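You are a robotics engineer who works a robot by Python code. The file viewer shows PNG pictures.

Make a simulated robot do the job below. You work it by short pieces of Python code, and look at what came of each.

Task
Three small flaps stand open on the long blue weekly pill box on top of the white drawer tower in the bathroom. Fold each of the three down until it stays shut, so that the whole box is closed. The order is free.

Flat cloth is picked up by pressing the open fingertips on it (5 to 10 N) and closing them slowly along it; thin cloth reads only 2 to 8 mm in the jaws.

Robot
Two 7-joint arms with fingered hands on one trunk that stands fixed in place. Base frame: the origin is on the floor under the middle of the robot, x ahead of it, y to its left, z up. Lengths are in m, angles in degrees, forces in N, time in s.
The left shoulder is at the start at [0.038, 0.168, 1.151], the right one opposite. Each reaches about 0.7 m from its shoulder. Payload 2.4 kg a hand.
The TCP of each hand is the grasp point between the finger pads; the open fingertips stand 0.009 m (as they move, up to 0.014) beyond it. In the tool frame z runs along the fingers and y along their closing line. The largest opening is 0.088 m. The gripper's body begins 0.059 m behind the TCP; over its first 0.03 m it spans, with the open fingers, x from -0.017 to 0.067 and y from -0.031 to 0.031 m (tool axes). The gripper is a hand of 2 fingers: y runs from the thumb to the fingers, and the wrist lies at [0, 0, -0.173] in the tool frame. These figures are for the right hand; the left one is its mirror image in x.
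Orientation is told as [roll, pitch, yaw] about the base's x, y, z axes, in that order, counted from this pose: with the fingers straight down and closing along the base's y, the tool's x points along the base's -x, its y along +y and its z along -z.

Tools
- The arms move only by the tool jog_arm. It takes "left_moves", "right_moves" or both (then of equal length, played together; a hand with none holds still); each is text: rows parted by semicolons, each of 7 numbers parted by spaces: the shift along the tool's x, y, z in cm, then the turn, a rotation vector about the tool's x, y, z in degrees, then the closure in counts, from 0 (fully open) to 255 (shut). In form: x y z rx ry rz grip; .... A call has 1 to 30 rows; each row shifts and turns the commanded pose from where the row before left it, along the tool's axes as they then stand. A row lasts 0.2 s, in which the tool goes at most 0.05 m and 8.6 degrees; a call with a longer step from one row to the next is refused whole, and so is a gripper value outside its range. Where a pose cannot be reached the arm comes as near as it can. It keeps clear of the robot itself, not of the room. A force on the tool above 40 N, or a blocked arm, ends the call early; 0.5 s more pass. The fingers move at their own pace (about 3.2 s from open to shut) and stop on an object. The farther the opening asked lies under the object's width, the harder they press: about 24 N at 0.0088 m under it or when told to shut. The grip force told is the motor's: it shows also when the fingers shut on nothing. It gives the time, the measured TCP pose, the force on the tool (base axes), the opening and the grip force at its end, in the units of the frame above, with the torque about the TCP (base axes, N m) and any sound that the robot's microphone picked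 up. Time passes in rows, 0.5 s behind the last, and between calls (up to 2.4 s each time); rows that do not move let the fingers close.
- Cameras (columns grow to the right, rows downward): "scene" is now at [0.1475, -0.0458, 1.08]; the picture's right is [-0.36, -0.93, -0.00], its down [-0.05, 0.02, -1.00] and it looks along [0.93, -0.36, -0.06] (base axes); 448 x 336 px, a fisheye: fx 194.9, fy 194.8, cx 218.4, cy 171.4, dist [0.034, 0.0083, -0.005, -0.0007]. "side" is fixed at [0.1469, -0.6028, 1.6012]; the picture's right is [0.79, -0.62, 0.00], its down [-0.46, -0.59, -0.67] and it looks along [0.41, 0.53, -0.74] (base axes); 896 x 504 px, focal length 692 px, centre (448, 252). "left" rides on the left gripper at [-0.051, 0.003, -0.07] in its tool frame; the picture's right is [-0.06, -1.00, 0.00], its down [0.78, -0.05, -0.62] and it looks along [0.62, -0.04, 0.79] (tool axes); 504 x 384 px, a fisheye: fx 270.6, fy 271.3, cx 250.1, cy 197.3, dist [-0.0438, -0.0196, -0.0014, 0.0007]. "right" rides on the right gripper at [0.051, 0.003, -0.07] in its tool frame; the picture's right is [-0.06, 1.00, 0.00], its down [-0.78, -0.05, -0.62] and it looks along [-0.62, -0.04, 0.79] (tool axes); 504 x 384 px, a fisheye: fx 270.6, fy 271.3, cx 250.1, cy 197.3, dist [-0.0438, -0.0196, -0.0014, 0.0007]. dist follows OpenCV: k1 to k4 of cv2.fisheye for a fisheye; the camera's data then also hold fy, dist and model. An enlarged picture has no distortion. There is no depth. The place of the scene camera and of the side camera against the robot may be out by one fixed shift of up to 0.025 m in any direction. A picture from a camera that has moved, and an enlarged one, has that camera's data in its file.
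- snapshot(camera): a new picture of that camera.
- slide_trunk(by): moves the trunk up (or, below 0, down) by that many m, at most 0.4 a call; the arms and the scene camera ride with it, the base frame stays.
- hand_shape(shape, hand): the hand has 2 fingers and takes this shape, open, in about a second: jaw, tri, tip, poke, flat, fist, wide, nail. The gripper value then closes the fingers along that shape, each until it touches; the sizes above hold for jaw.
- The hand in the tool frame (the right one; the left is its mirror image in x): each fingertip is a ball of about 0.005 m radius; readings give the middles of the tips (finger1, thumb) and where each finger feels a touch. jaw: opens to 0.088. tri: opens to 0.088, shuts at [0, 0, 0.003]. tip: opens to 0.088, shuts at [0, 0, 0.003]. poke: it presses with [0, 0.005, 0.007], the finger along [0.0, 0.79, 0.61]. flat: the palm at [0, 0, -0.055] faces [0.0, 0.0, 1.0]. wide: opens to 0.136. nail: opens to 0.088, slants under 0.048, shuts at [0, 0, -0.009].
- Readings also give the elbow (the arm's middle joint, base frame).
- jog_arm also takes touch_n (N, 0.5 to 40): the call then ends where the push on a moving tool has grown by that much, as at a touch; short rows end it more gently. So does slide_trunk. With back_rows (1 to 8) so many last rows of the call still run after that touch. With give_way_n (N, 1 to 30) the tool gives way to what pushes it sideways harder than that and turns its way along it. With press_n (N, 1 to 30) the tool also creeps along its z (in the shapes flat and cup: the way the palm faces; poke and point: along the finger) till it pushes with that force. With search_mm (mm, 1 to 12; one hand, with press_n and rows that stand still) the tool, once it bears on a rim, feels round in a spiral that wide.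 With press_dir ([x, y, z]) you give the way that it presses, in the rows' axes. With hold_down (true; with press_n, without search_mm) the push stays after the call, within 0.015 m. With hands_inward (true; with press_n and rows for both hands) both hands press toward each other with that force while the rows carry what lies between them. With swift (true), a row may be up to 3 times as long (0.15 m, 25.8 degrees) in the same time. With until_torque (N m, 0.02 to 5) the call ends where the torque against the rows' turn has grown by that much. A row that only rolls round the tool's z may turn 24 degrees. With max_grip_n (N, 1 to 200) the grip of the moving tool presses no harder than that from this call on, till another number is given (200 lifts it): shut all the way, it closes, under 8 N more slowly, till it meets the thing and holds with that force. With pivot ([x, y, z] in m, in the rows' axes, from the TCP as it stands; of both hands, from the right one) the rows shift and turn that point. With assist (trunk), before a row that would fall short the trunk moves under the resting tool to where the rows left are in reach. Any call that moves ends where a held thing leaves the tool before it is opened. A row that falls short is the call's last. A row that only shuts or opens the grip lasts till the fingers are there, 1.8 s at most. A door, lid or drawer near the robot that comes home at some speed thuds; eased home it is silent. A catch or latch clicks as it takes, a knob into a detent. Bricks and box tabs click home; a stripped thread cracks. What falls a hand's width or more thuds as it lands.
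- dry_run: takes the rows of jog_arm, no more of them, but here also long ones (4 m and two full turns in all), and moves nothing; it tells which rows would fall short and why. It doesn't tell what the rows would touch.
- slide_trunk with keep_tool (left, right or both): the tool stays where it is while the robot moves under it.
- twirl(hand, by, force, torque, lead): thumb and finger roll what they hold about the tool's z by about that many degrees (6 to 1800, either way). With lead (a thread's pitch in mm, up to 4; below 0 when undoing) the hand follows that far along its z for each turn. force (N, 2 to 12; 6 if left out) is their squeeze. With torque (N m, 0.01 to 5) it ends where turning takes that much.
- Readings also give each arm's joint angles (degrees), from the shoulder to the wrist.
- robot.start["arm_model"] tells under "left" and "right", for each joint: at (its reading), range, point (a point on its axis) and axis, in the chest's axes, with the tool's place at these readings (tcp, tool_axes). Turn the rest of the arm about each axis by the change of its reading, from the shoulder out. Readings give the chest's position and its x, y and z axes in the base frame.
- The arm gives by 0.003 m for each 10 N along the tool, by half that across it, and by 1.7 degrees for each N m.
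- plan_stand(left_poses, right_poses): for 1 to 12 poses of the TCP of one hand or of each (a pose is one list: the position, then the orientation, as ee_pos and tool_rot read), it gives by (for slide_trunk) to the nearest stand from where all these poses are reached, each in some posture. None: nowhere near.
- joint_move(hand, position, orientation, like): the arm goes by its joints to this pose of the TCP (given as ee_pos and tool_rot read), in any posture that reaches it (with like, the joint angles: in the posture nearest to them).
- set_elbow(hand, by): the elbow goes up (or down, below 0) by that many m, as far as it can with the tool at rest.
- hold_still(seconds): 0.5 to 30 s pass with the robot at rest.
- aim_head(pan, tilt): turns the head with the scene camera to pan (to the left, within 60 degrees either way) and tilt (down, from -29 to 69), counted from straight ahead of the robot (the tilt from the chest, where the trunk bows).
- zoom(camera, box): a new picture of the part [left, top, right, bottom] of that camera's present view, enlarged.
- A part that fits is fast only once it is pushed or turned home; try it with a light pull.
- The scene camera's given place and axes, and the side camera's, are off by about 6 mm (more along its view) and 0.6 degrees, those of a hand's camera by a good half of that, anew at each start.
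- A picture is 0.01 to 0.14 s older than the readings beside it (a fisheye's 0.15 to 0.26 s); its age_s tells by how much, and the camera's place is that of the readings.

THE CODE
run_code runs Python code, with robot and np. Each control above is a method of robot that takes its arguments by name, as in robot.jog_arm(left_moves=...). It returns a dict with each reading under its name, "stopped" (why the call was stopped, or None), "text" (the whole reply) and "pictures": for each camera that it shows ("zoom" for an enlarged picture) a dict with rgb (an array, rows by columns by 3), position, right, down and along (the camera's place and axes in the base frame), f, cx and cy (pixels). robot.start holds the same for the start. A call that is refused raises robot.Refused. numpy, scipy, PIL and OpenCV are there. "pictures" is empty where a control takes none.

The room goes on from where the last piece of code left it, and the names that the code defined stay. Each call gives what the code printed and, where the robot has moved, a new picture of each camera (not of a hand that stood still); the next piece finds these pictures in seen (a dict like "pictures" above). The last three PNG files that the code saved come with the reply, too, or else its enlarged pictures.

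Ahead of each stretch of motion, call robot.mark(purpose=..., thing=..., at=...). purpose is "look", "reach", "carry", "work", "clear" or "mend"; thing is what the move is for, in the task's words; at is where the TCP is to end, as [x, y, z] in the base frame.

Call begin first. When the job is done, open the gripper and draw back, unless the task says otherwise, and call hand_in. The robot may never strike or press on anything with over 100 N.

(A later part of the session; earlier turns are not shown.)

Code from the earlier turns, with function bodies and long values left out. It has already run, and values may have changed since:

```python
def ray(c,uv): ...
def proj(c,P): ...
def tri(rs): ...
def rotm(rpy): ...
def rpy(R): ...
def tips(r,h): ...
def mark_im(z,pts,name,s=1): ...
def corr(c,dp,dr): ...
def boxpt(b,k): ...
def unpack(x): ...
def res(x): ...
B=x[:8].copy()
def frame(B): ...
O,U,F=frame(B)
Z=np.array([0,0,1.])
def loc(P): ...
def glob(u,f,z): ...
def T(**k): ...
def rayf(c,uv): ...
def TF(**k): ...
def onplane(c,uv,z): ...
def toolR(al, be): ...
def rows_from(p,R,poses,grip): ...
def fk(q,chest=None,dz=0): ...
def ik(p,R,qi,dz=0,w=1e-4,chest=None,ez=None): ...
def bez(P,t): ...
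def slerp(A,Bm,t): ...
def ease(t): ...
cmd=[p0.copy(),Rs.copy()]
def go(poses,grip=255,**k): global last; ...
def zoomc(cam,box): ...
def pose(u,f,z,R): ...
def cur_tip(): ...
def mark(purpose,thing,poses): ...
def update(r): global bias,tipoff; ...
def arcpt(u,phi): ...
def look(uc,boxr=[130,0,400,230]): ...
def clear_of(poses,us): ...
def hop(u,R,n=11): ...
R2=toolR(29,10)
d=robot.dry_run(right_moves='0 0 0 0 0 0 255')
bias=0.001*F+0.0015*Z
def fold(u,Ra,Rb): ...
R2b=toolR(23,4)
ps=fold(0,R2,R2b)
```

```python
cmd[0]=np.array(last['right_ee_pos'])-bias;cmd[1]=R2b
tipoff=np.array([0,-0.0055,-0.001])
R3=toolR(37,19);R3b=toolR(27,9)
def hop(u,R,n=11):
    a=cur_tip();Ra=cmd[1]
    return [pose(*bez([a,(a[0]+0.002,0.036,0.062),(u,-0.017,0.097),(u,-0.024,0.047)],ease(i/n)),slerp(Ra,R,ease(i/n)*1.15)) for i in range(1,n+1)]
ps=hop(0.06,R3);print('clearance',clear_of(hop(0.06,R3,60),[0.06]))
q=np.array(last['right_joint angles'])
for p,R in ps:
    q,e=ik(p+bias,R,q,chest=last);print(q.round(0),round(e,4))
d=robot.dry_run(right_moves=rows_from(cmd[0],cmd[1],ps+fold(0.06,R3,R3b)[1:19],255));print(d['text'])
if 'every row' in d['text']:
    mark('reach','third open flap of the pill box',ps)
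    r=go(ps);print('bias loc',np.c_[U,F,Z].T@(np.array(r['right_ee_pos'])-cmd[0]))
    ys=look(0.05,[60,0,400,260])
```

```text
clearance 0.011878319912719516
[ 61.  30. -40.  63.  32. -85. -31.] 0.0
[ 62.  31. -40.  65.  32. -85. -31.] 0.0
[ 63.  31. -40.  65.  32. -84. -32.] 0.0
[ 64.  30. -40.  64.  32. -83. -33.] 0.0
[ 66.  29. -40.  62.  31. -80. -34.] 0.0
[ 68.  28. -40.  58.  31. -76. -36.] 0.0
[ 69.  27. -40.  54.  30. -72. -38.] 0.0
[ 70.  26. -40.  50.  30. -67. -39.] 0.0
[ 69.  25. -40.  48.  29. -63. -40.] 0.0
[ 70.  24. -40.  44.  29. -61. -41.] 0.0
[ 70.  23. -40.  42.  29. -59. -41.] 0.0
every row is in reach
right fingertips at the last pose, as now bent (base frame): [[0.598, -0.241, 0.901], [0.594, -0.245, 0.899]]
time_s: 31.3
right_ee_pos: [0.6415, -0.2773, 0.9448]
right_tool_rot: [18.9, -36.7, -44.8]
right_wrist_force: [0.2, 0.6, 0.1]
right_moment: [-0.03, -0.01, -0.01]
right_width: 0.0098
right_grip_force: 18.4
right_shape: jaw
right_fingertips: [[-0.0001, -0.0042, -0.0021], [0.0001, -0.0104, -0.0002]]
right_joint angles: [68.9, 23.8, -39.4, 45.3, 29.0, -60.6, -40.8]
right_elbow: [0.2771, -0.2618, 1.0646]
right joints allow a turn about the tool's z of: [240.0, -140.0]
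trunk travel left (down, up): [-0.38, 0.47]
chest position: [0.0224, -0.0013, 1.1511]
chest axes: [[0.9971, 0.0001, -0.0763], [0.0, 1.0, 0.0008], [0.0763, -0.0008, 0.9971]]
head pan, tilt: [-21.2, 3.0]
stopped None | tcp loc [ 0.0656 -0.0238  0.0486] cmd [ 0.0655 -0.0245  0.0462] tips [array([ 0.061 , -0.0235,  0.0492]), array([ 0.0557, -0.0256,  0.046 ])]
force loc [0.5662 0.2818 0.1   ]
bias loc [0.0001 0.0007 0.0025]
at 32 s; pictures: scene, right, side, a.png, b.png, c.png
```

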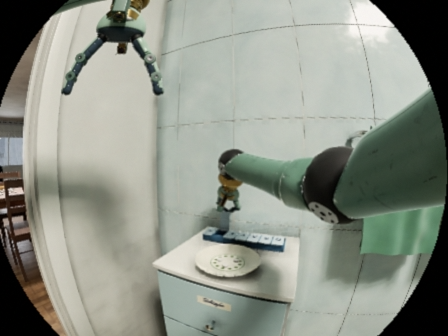

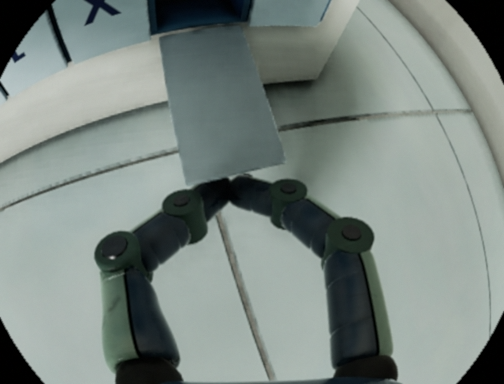

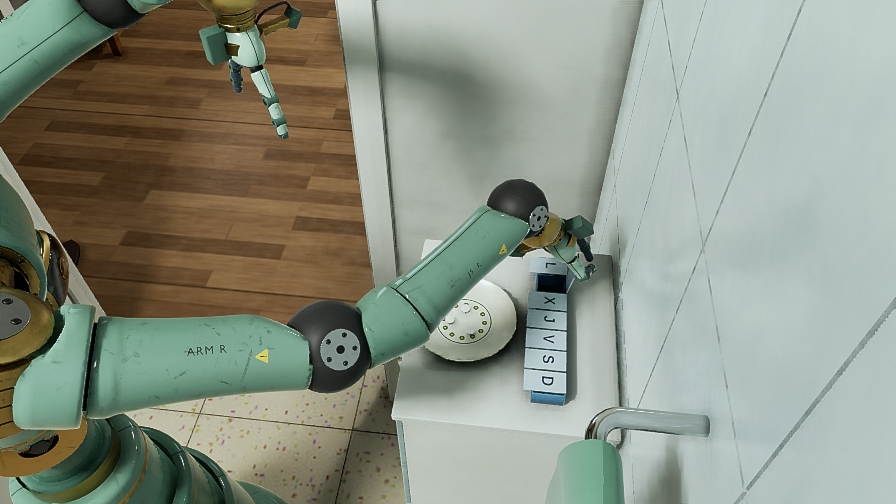

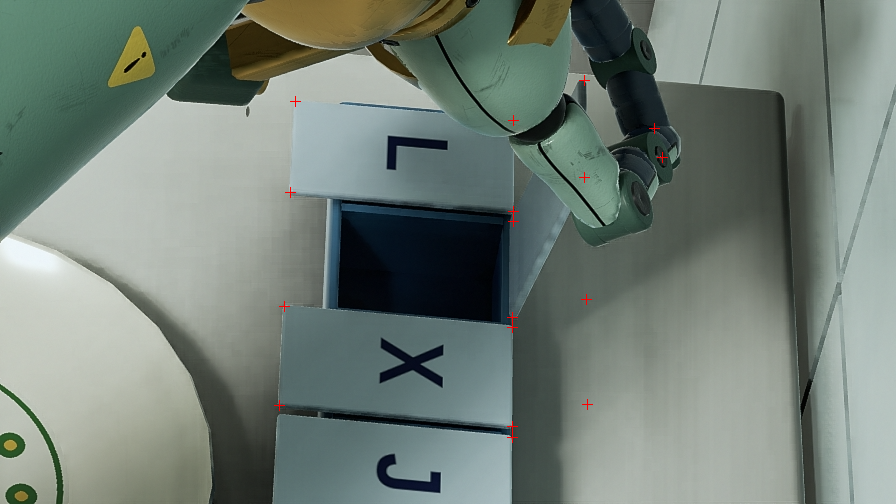

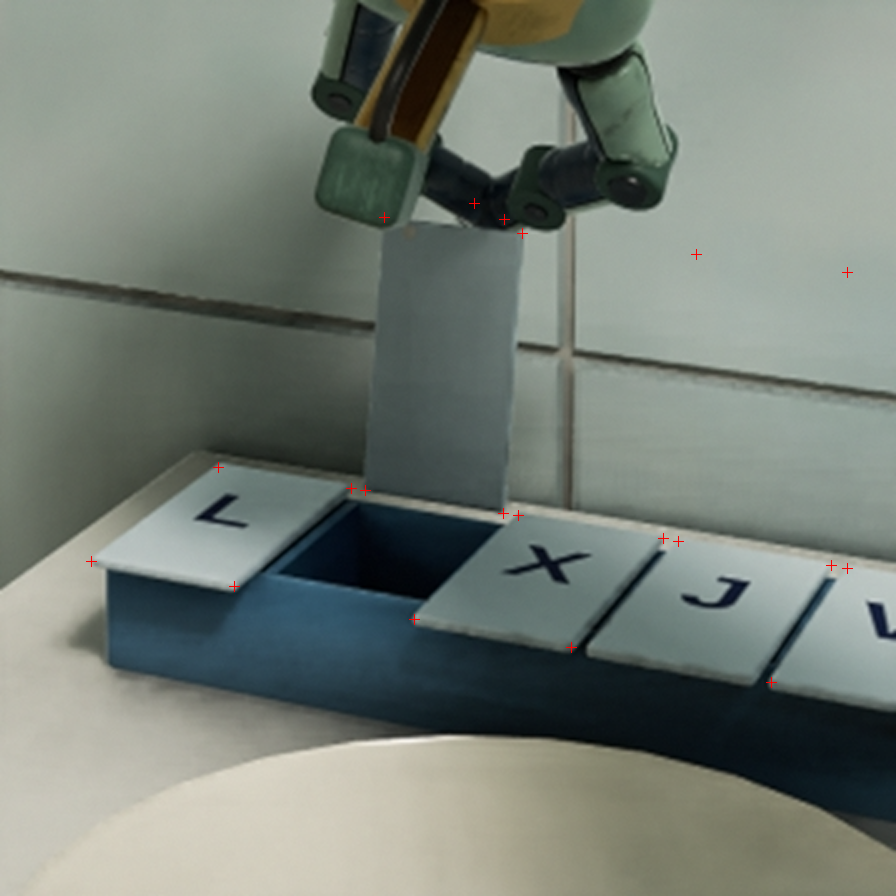

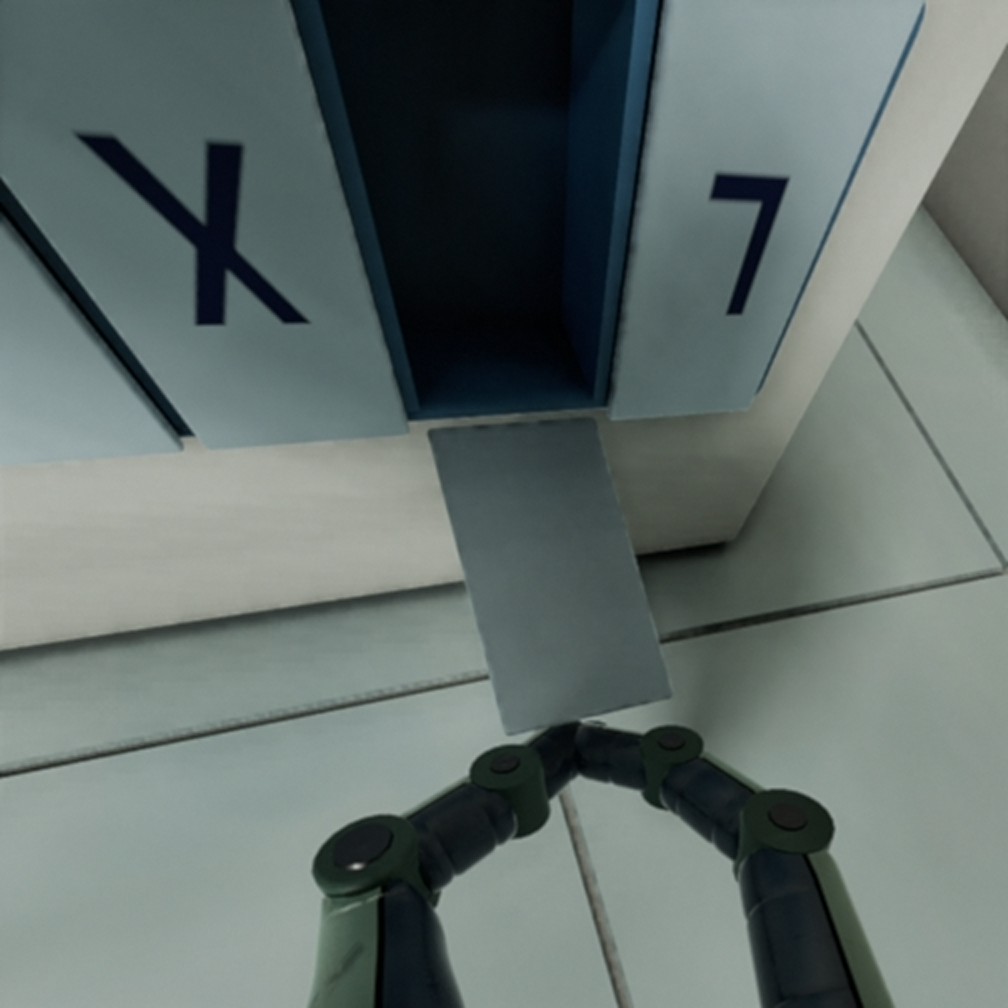

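```python
bias=0.001*F+0.002*Z;tipoff=np.array([0,-0.0065,-0.001])
R3b=toolR(27,7)
ps=fold(0.06,R3,R3b)[1:]
d=robot.dry_run(right_moves=rows_from(cmd[0],cmd[1],ps,255));print(d['text'])
if 'every row' in d['text']:
    mark('work','third open flap of the pill box',ps[:-5])
    r=go(ps,touch_n=5)
    ys=look(0.06,[110,60,400,260])
```

```text
every row is in reach
right fingertips at the last pose, as now bent (base frame): [[0.598, -0.241, 0.895], [0.595, -0.245, 0.893]]
time_s: 38.9
right_ee_pos: [0.6022, -0.2365, 0.9032]
right_tool_rot: [6.9, -27.1, -44.8]
right_wrist_force: [1.6, 0.8, 1.7]
right_moment: [0.03, 0.01, 0.0]
right_width: 0.0117
right_grip_force: 3.0
right_shape: jaw
right_fingertips: [[0.0, 0.0007, 0.0005], [0.0002, -0.0111, 0.0003]]
right_touch: [-, [0.0035, -0.0106, 0.0061]]
right_joint angles: [67.0, 18.9, -42.2, 47.0, 25.8, -76.4, -31.3]
right_elbow: [0.2781, -0.2402, 1.0472]
right joints allow a turn about the tool's z of: [230.0, -150.0]
trunk travel left (down, up): [-0.38, 0.47]
chest position: [0.0229, -0.0004, 1.1508]
chest axes: [[0.9971, 0.0002, -0.0761], [-0.0001, 1.0, 0.0003], [0.0761, -0.0003, 0.9971]]
head pan, tilt: [-21.2, 3.0]
heard: thud
stopped in row 18 (right hand): the force on the tool changed by as much as was asked; the commanded pose now lies on the row's line, as far along as the tool got
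stopped stopped in row 18 (right hand): the force on the tool changed by as much as was asked; the commanded pose now lies on the row's line, as far along as the tool got | tcp loc [0.0668 0.0328 0.007 ] cmd [ 0.0666  0.0319 -0.0032] tips [array([0.0675, 0.0326, 0.0067]), array([0.0558, 0.0322, 0.0055])]
force loc [ 1.696  -0.5687  1.7   ]
at 40 s; pictures: scene, right, side, a.png, b.png, c.png
```

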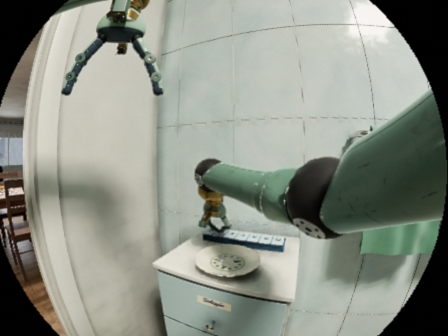

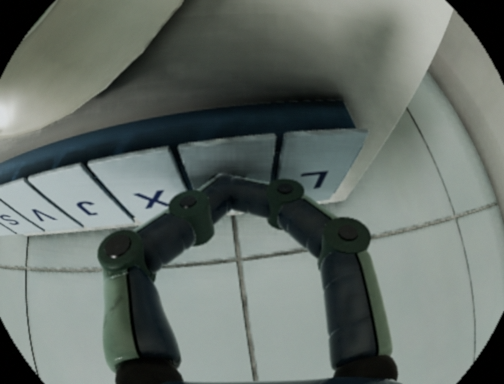

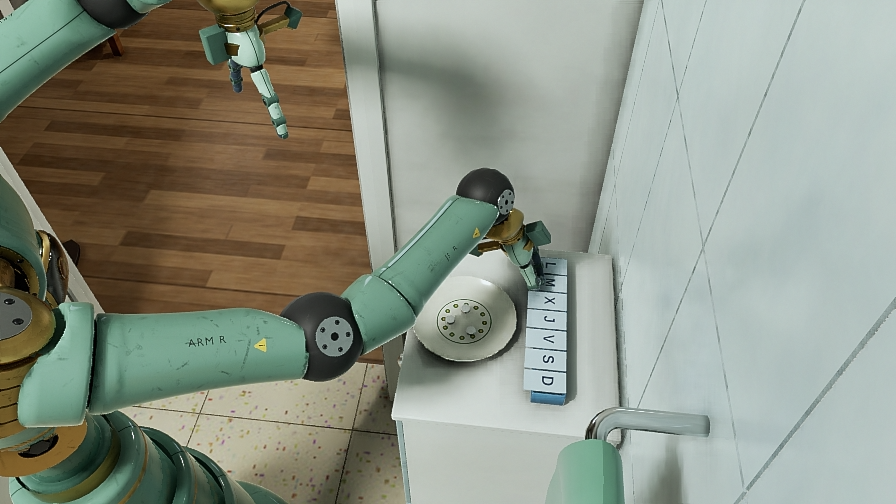

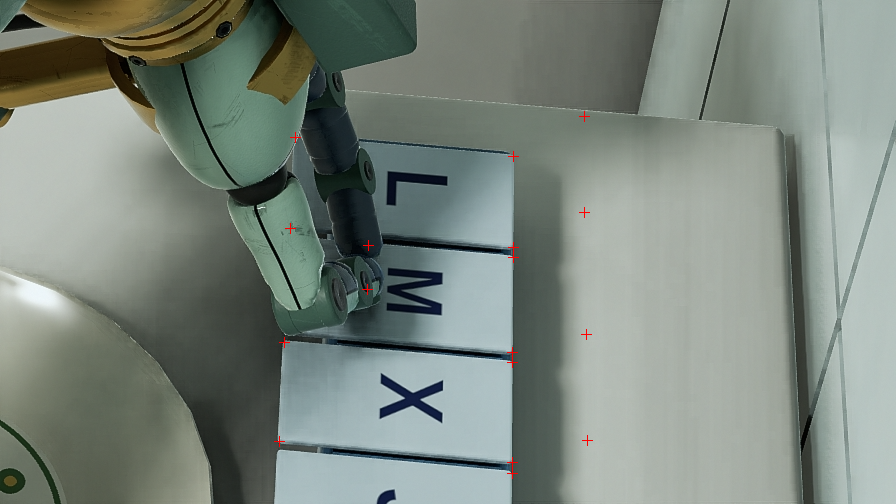

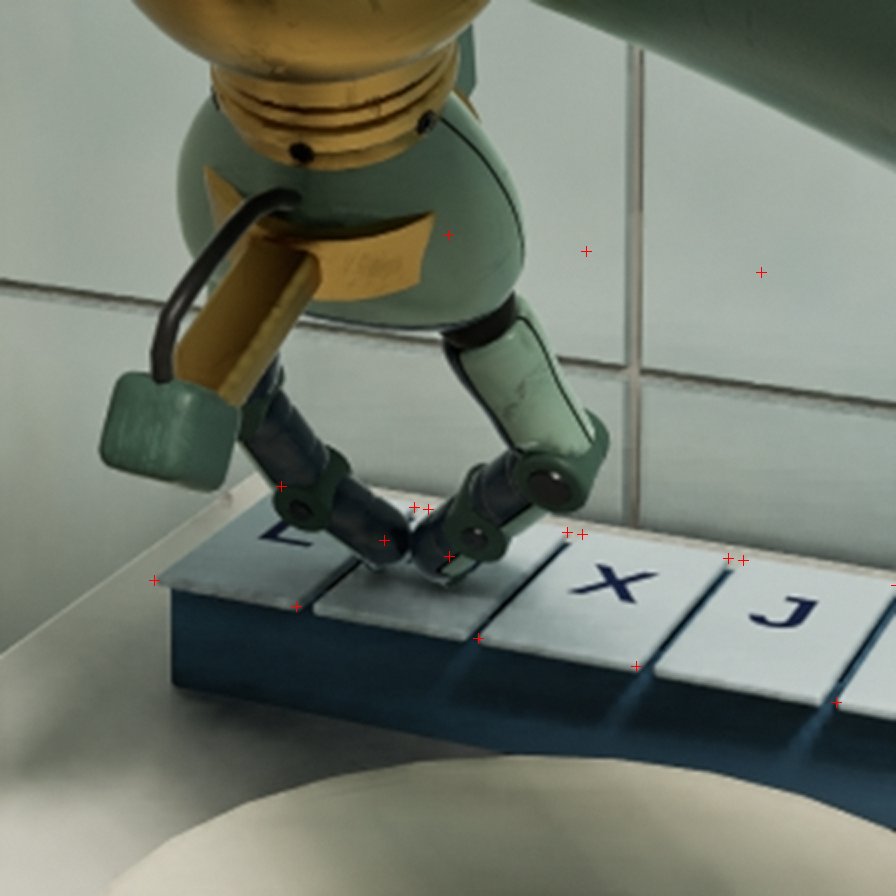

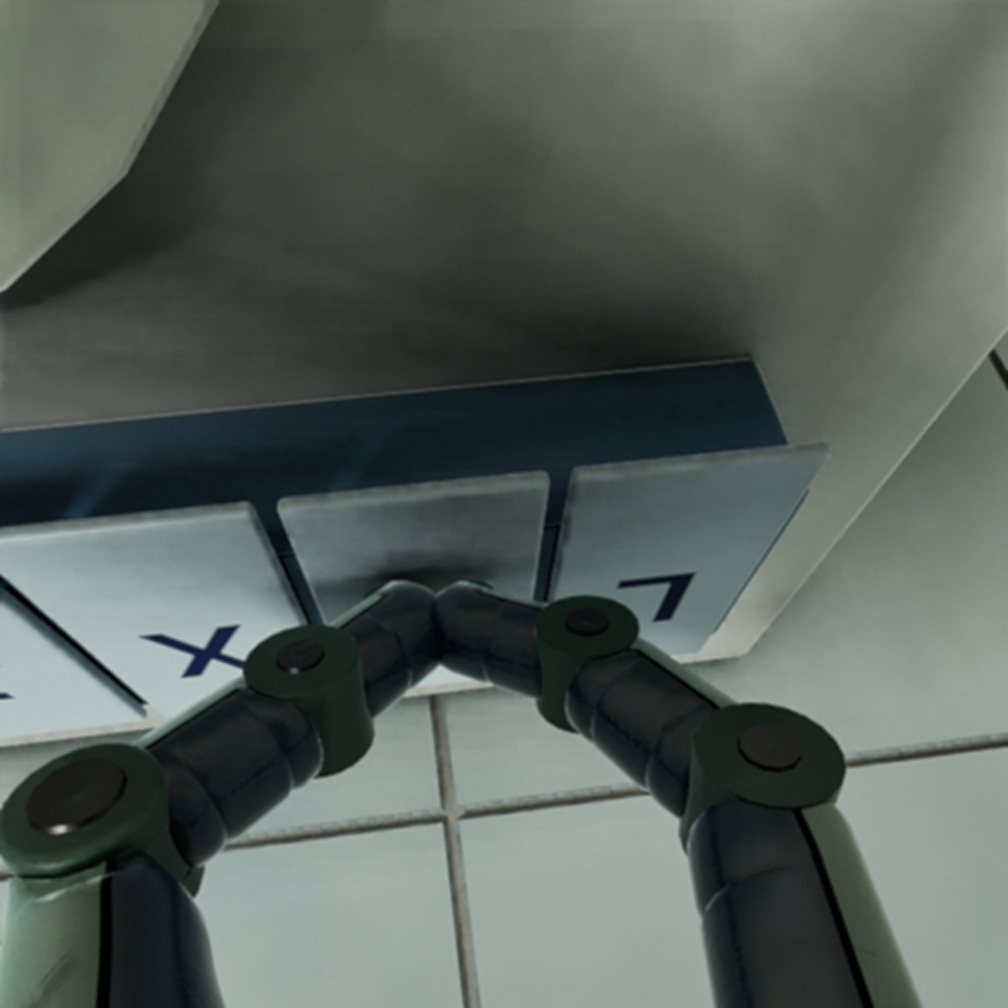

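```python
cmd[0]=np.array(last['right_ee_pos'])-bias;cmd[1]=R3b
a=cur_tip();n=17
ps=[pose(*bez([a,(a[0],0.036,0.08),(-0.05,0.11,0.13)],ease(i/n)),R3b) for i in range(1,n+1)]
g=[255,255]+[0]*(n-2)
d=robot.dry_run(right_moves=rows_from(cmd[0],cmd[1],ps,g));print(d['text'])
if 'every row' in d['text']:
    mark('clear','pill box',ps)
    r=go(ps,g)
    y1=zoomc('side',[480,240,640,420]);y2=zoomc('scene',[200,205,290,275]);y3=zoomc('scene',[200,214,256,270])
    mark_im(y1,[],'a.png');mark_im(y2,[],'b.png',2);mark_im(y3,[],'c.png',2)
```

```text
every row is in reach
right fingertips at the last pose, as now bent (base frame): [[0.47, -0.261, 1.025], [0.461, -0.27, 1.024]]
time_s: 45.8
right_ee_pos: [0.4695, -0.2593, 1.0247]
right_tool_rot: [6.9, -27.1, -44.8]
right_wrist_force: [-0.2, 0.2, -0.6]
right_moment: [-0.01, 0.02, -0.01]
right_width: 0.0878
right_grip_force: 0.1
right_shape: jaw
right_fingertips: [[0.0004, 0.0488, 0.0039], [-0.0003, -0.0501, 0.0031]]
right_joint angles: [60.3, 44.7, -35.6, 104.5, 42.7, -110.6, -16.8]
right_elbow: [0.218, -0.3463, 1.0549]
right joints allow a turn about the tool's z of: [190.0, -170.0]
trunk travel left (down, up): [-0.38, 0.47]
chest position: [0.023, -0.0013, 1.1509]
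chest axes: [[0.9971, 0.0001, -0.0762], [0.0, 1.0, 0.001], [0.0762, -0.001, 0.9971]]
head pan, tilt: [-21.2, 3.0]
stopped None | tcp loc [-0.0431  0.1107  0.1285] cmd [-0.0434  0.1089  0.1278] tips [array([0.0059, 0.1121, 0.1301]), array([-0.0924,  0.1062,  0.1206])]
force loc [ 0.0005  0.2828 -0.6   ]
at 46 s; pictures: scene, right, side, a.png, b.png, c.png
```

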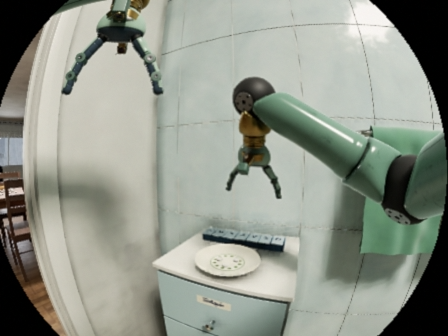

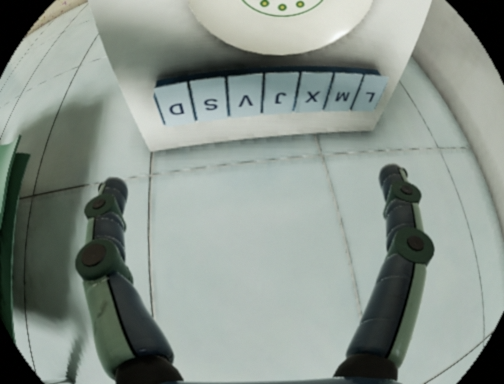

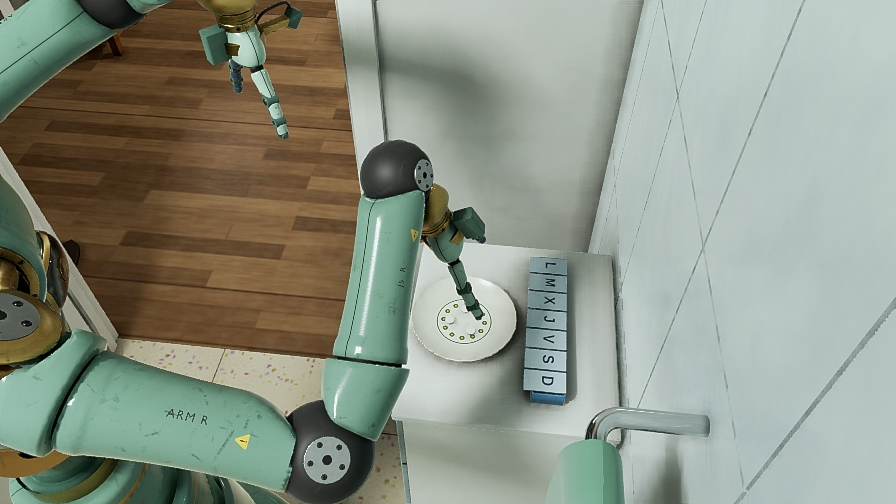

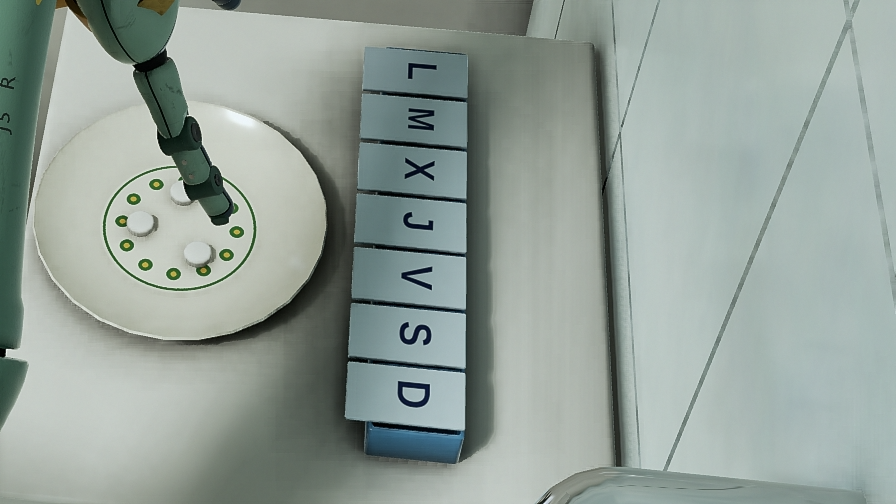

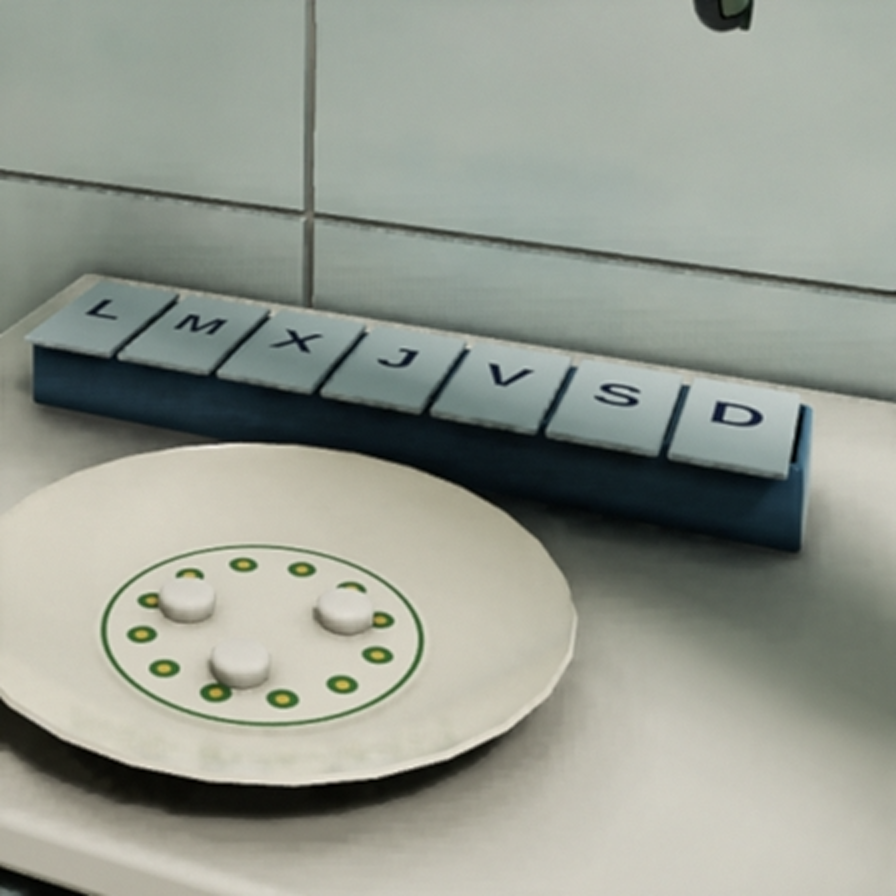

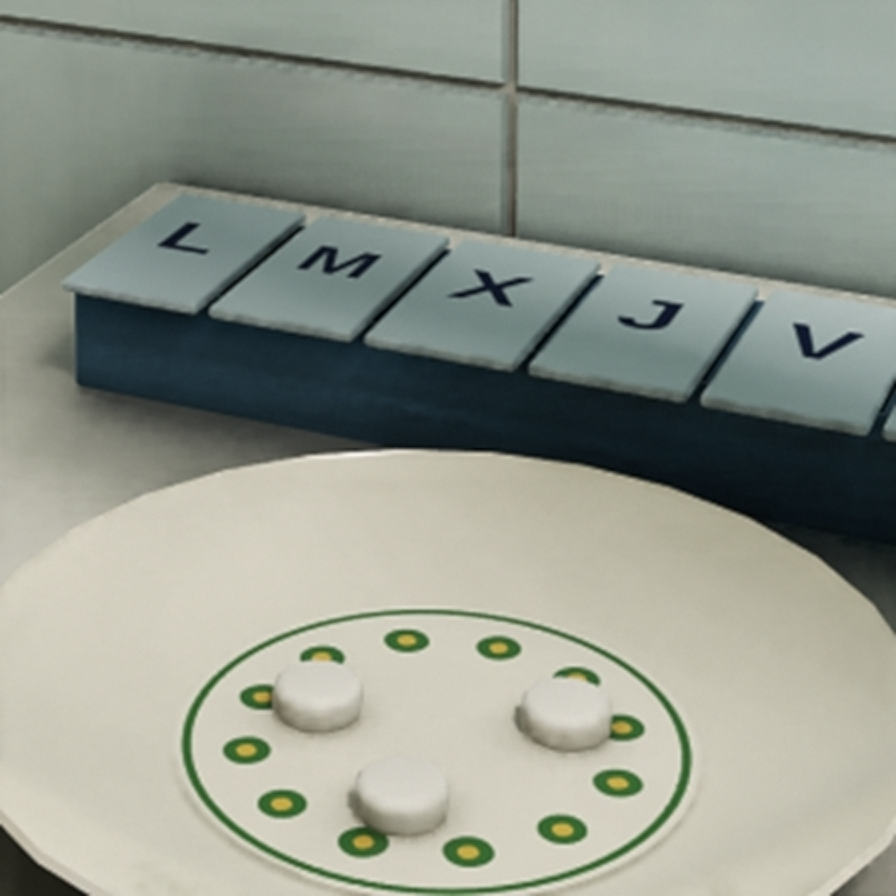

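Request:
hand_in()

```text
Handed in.
```

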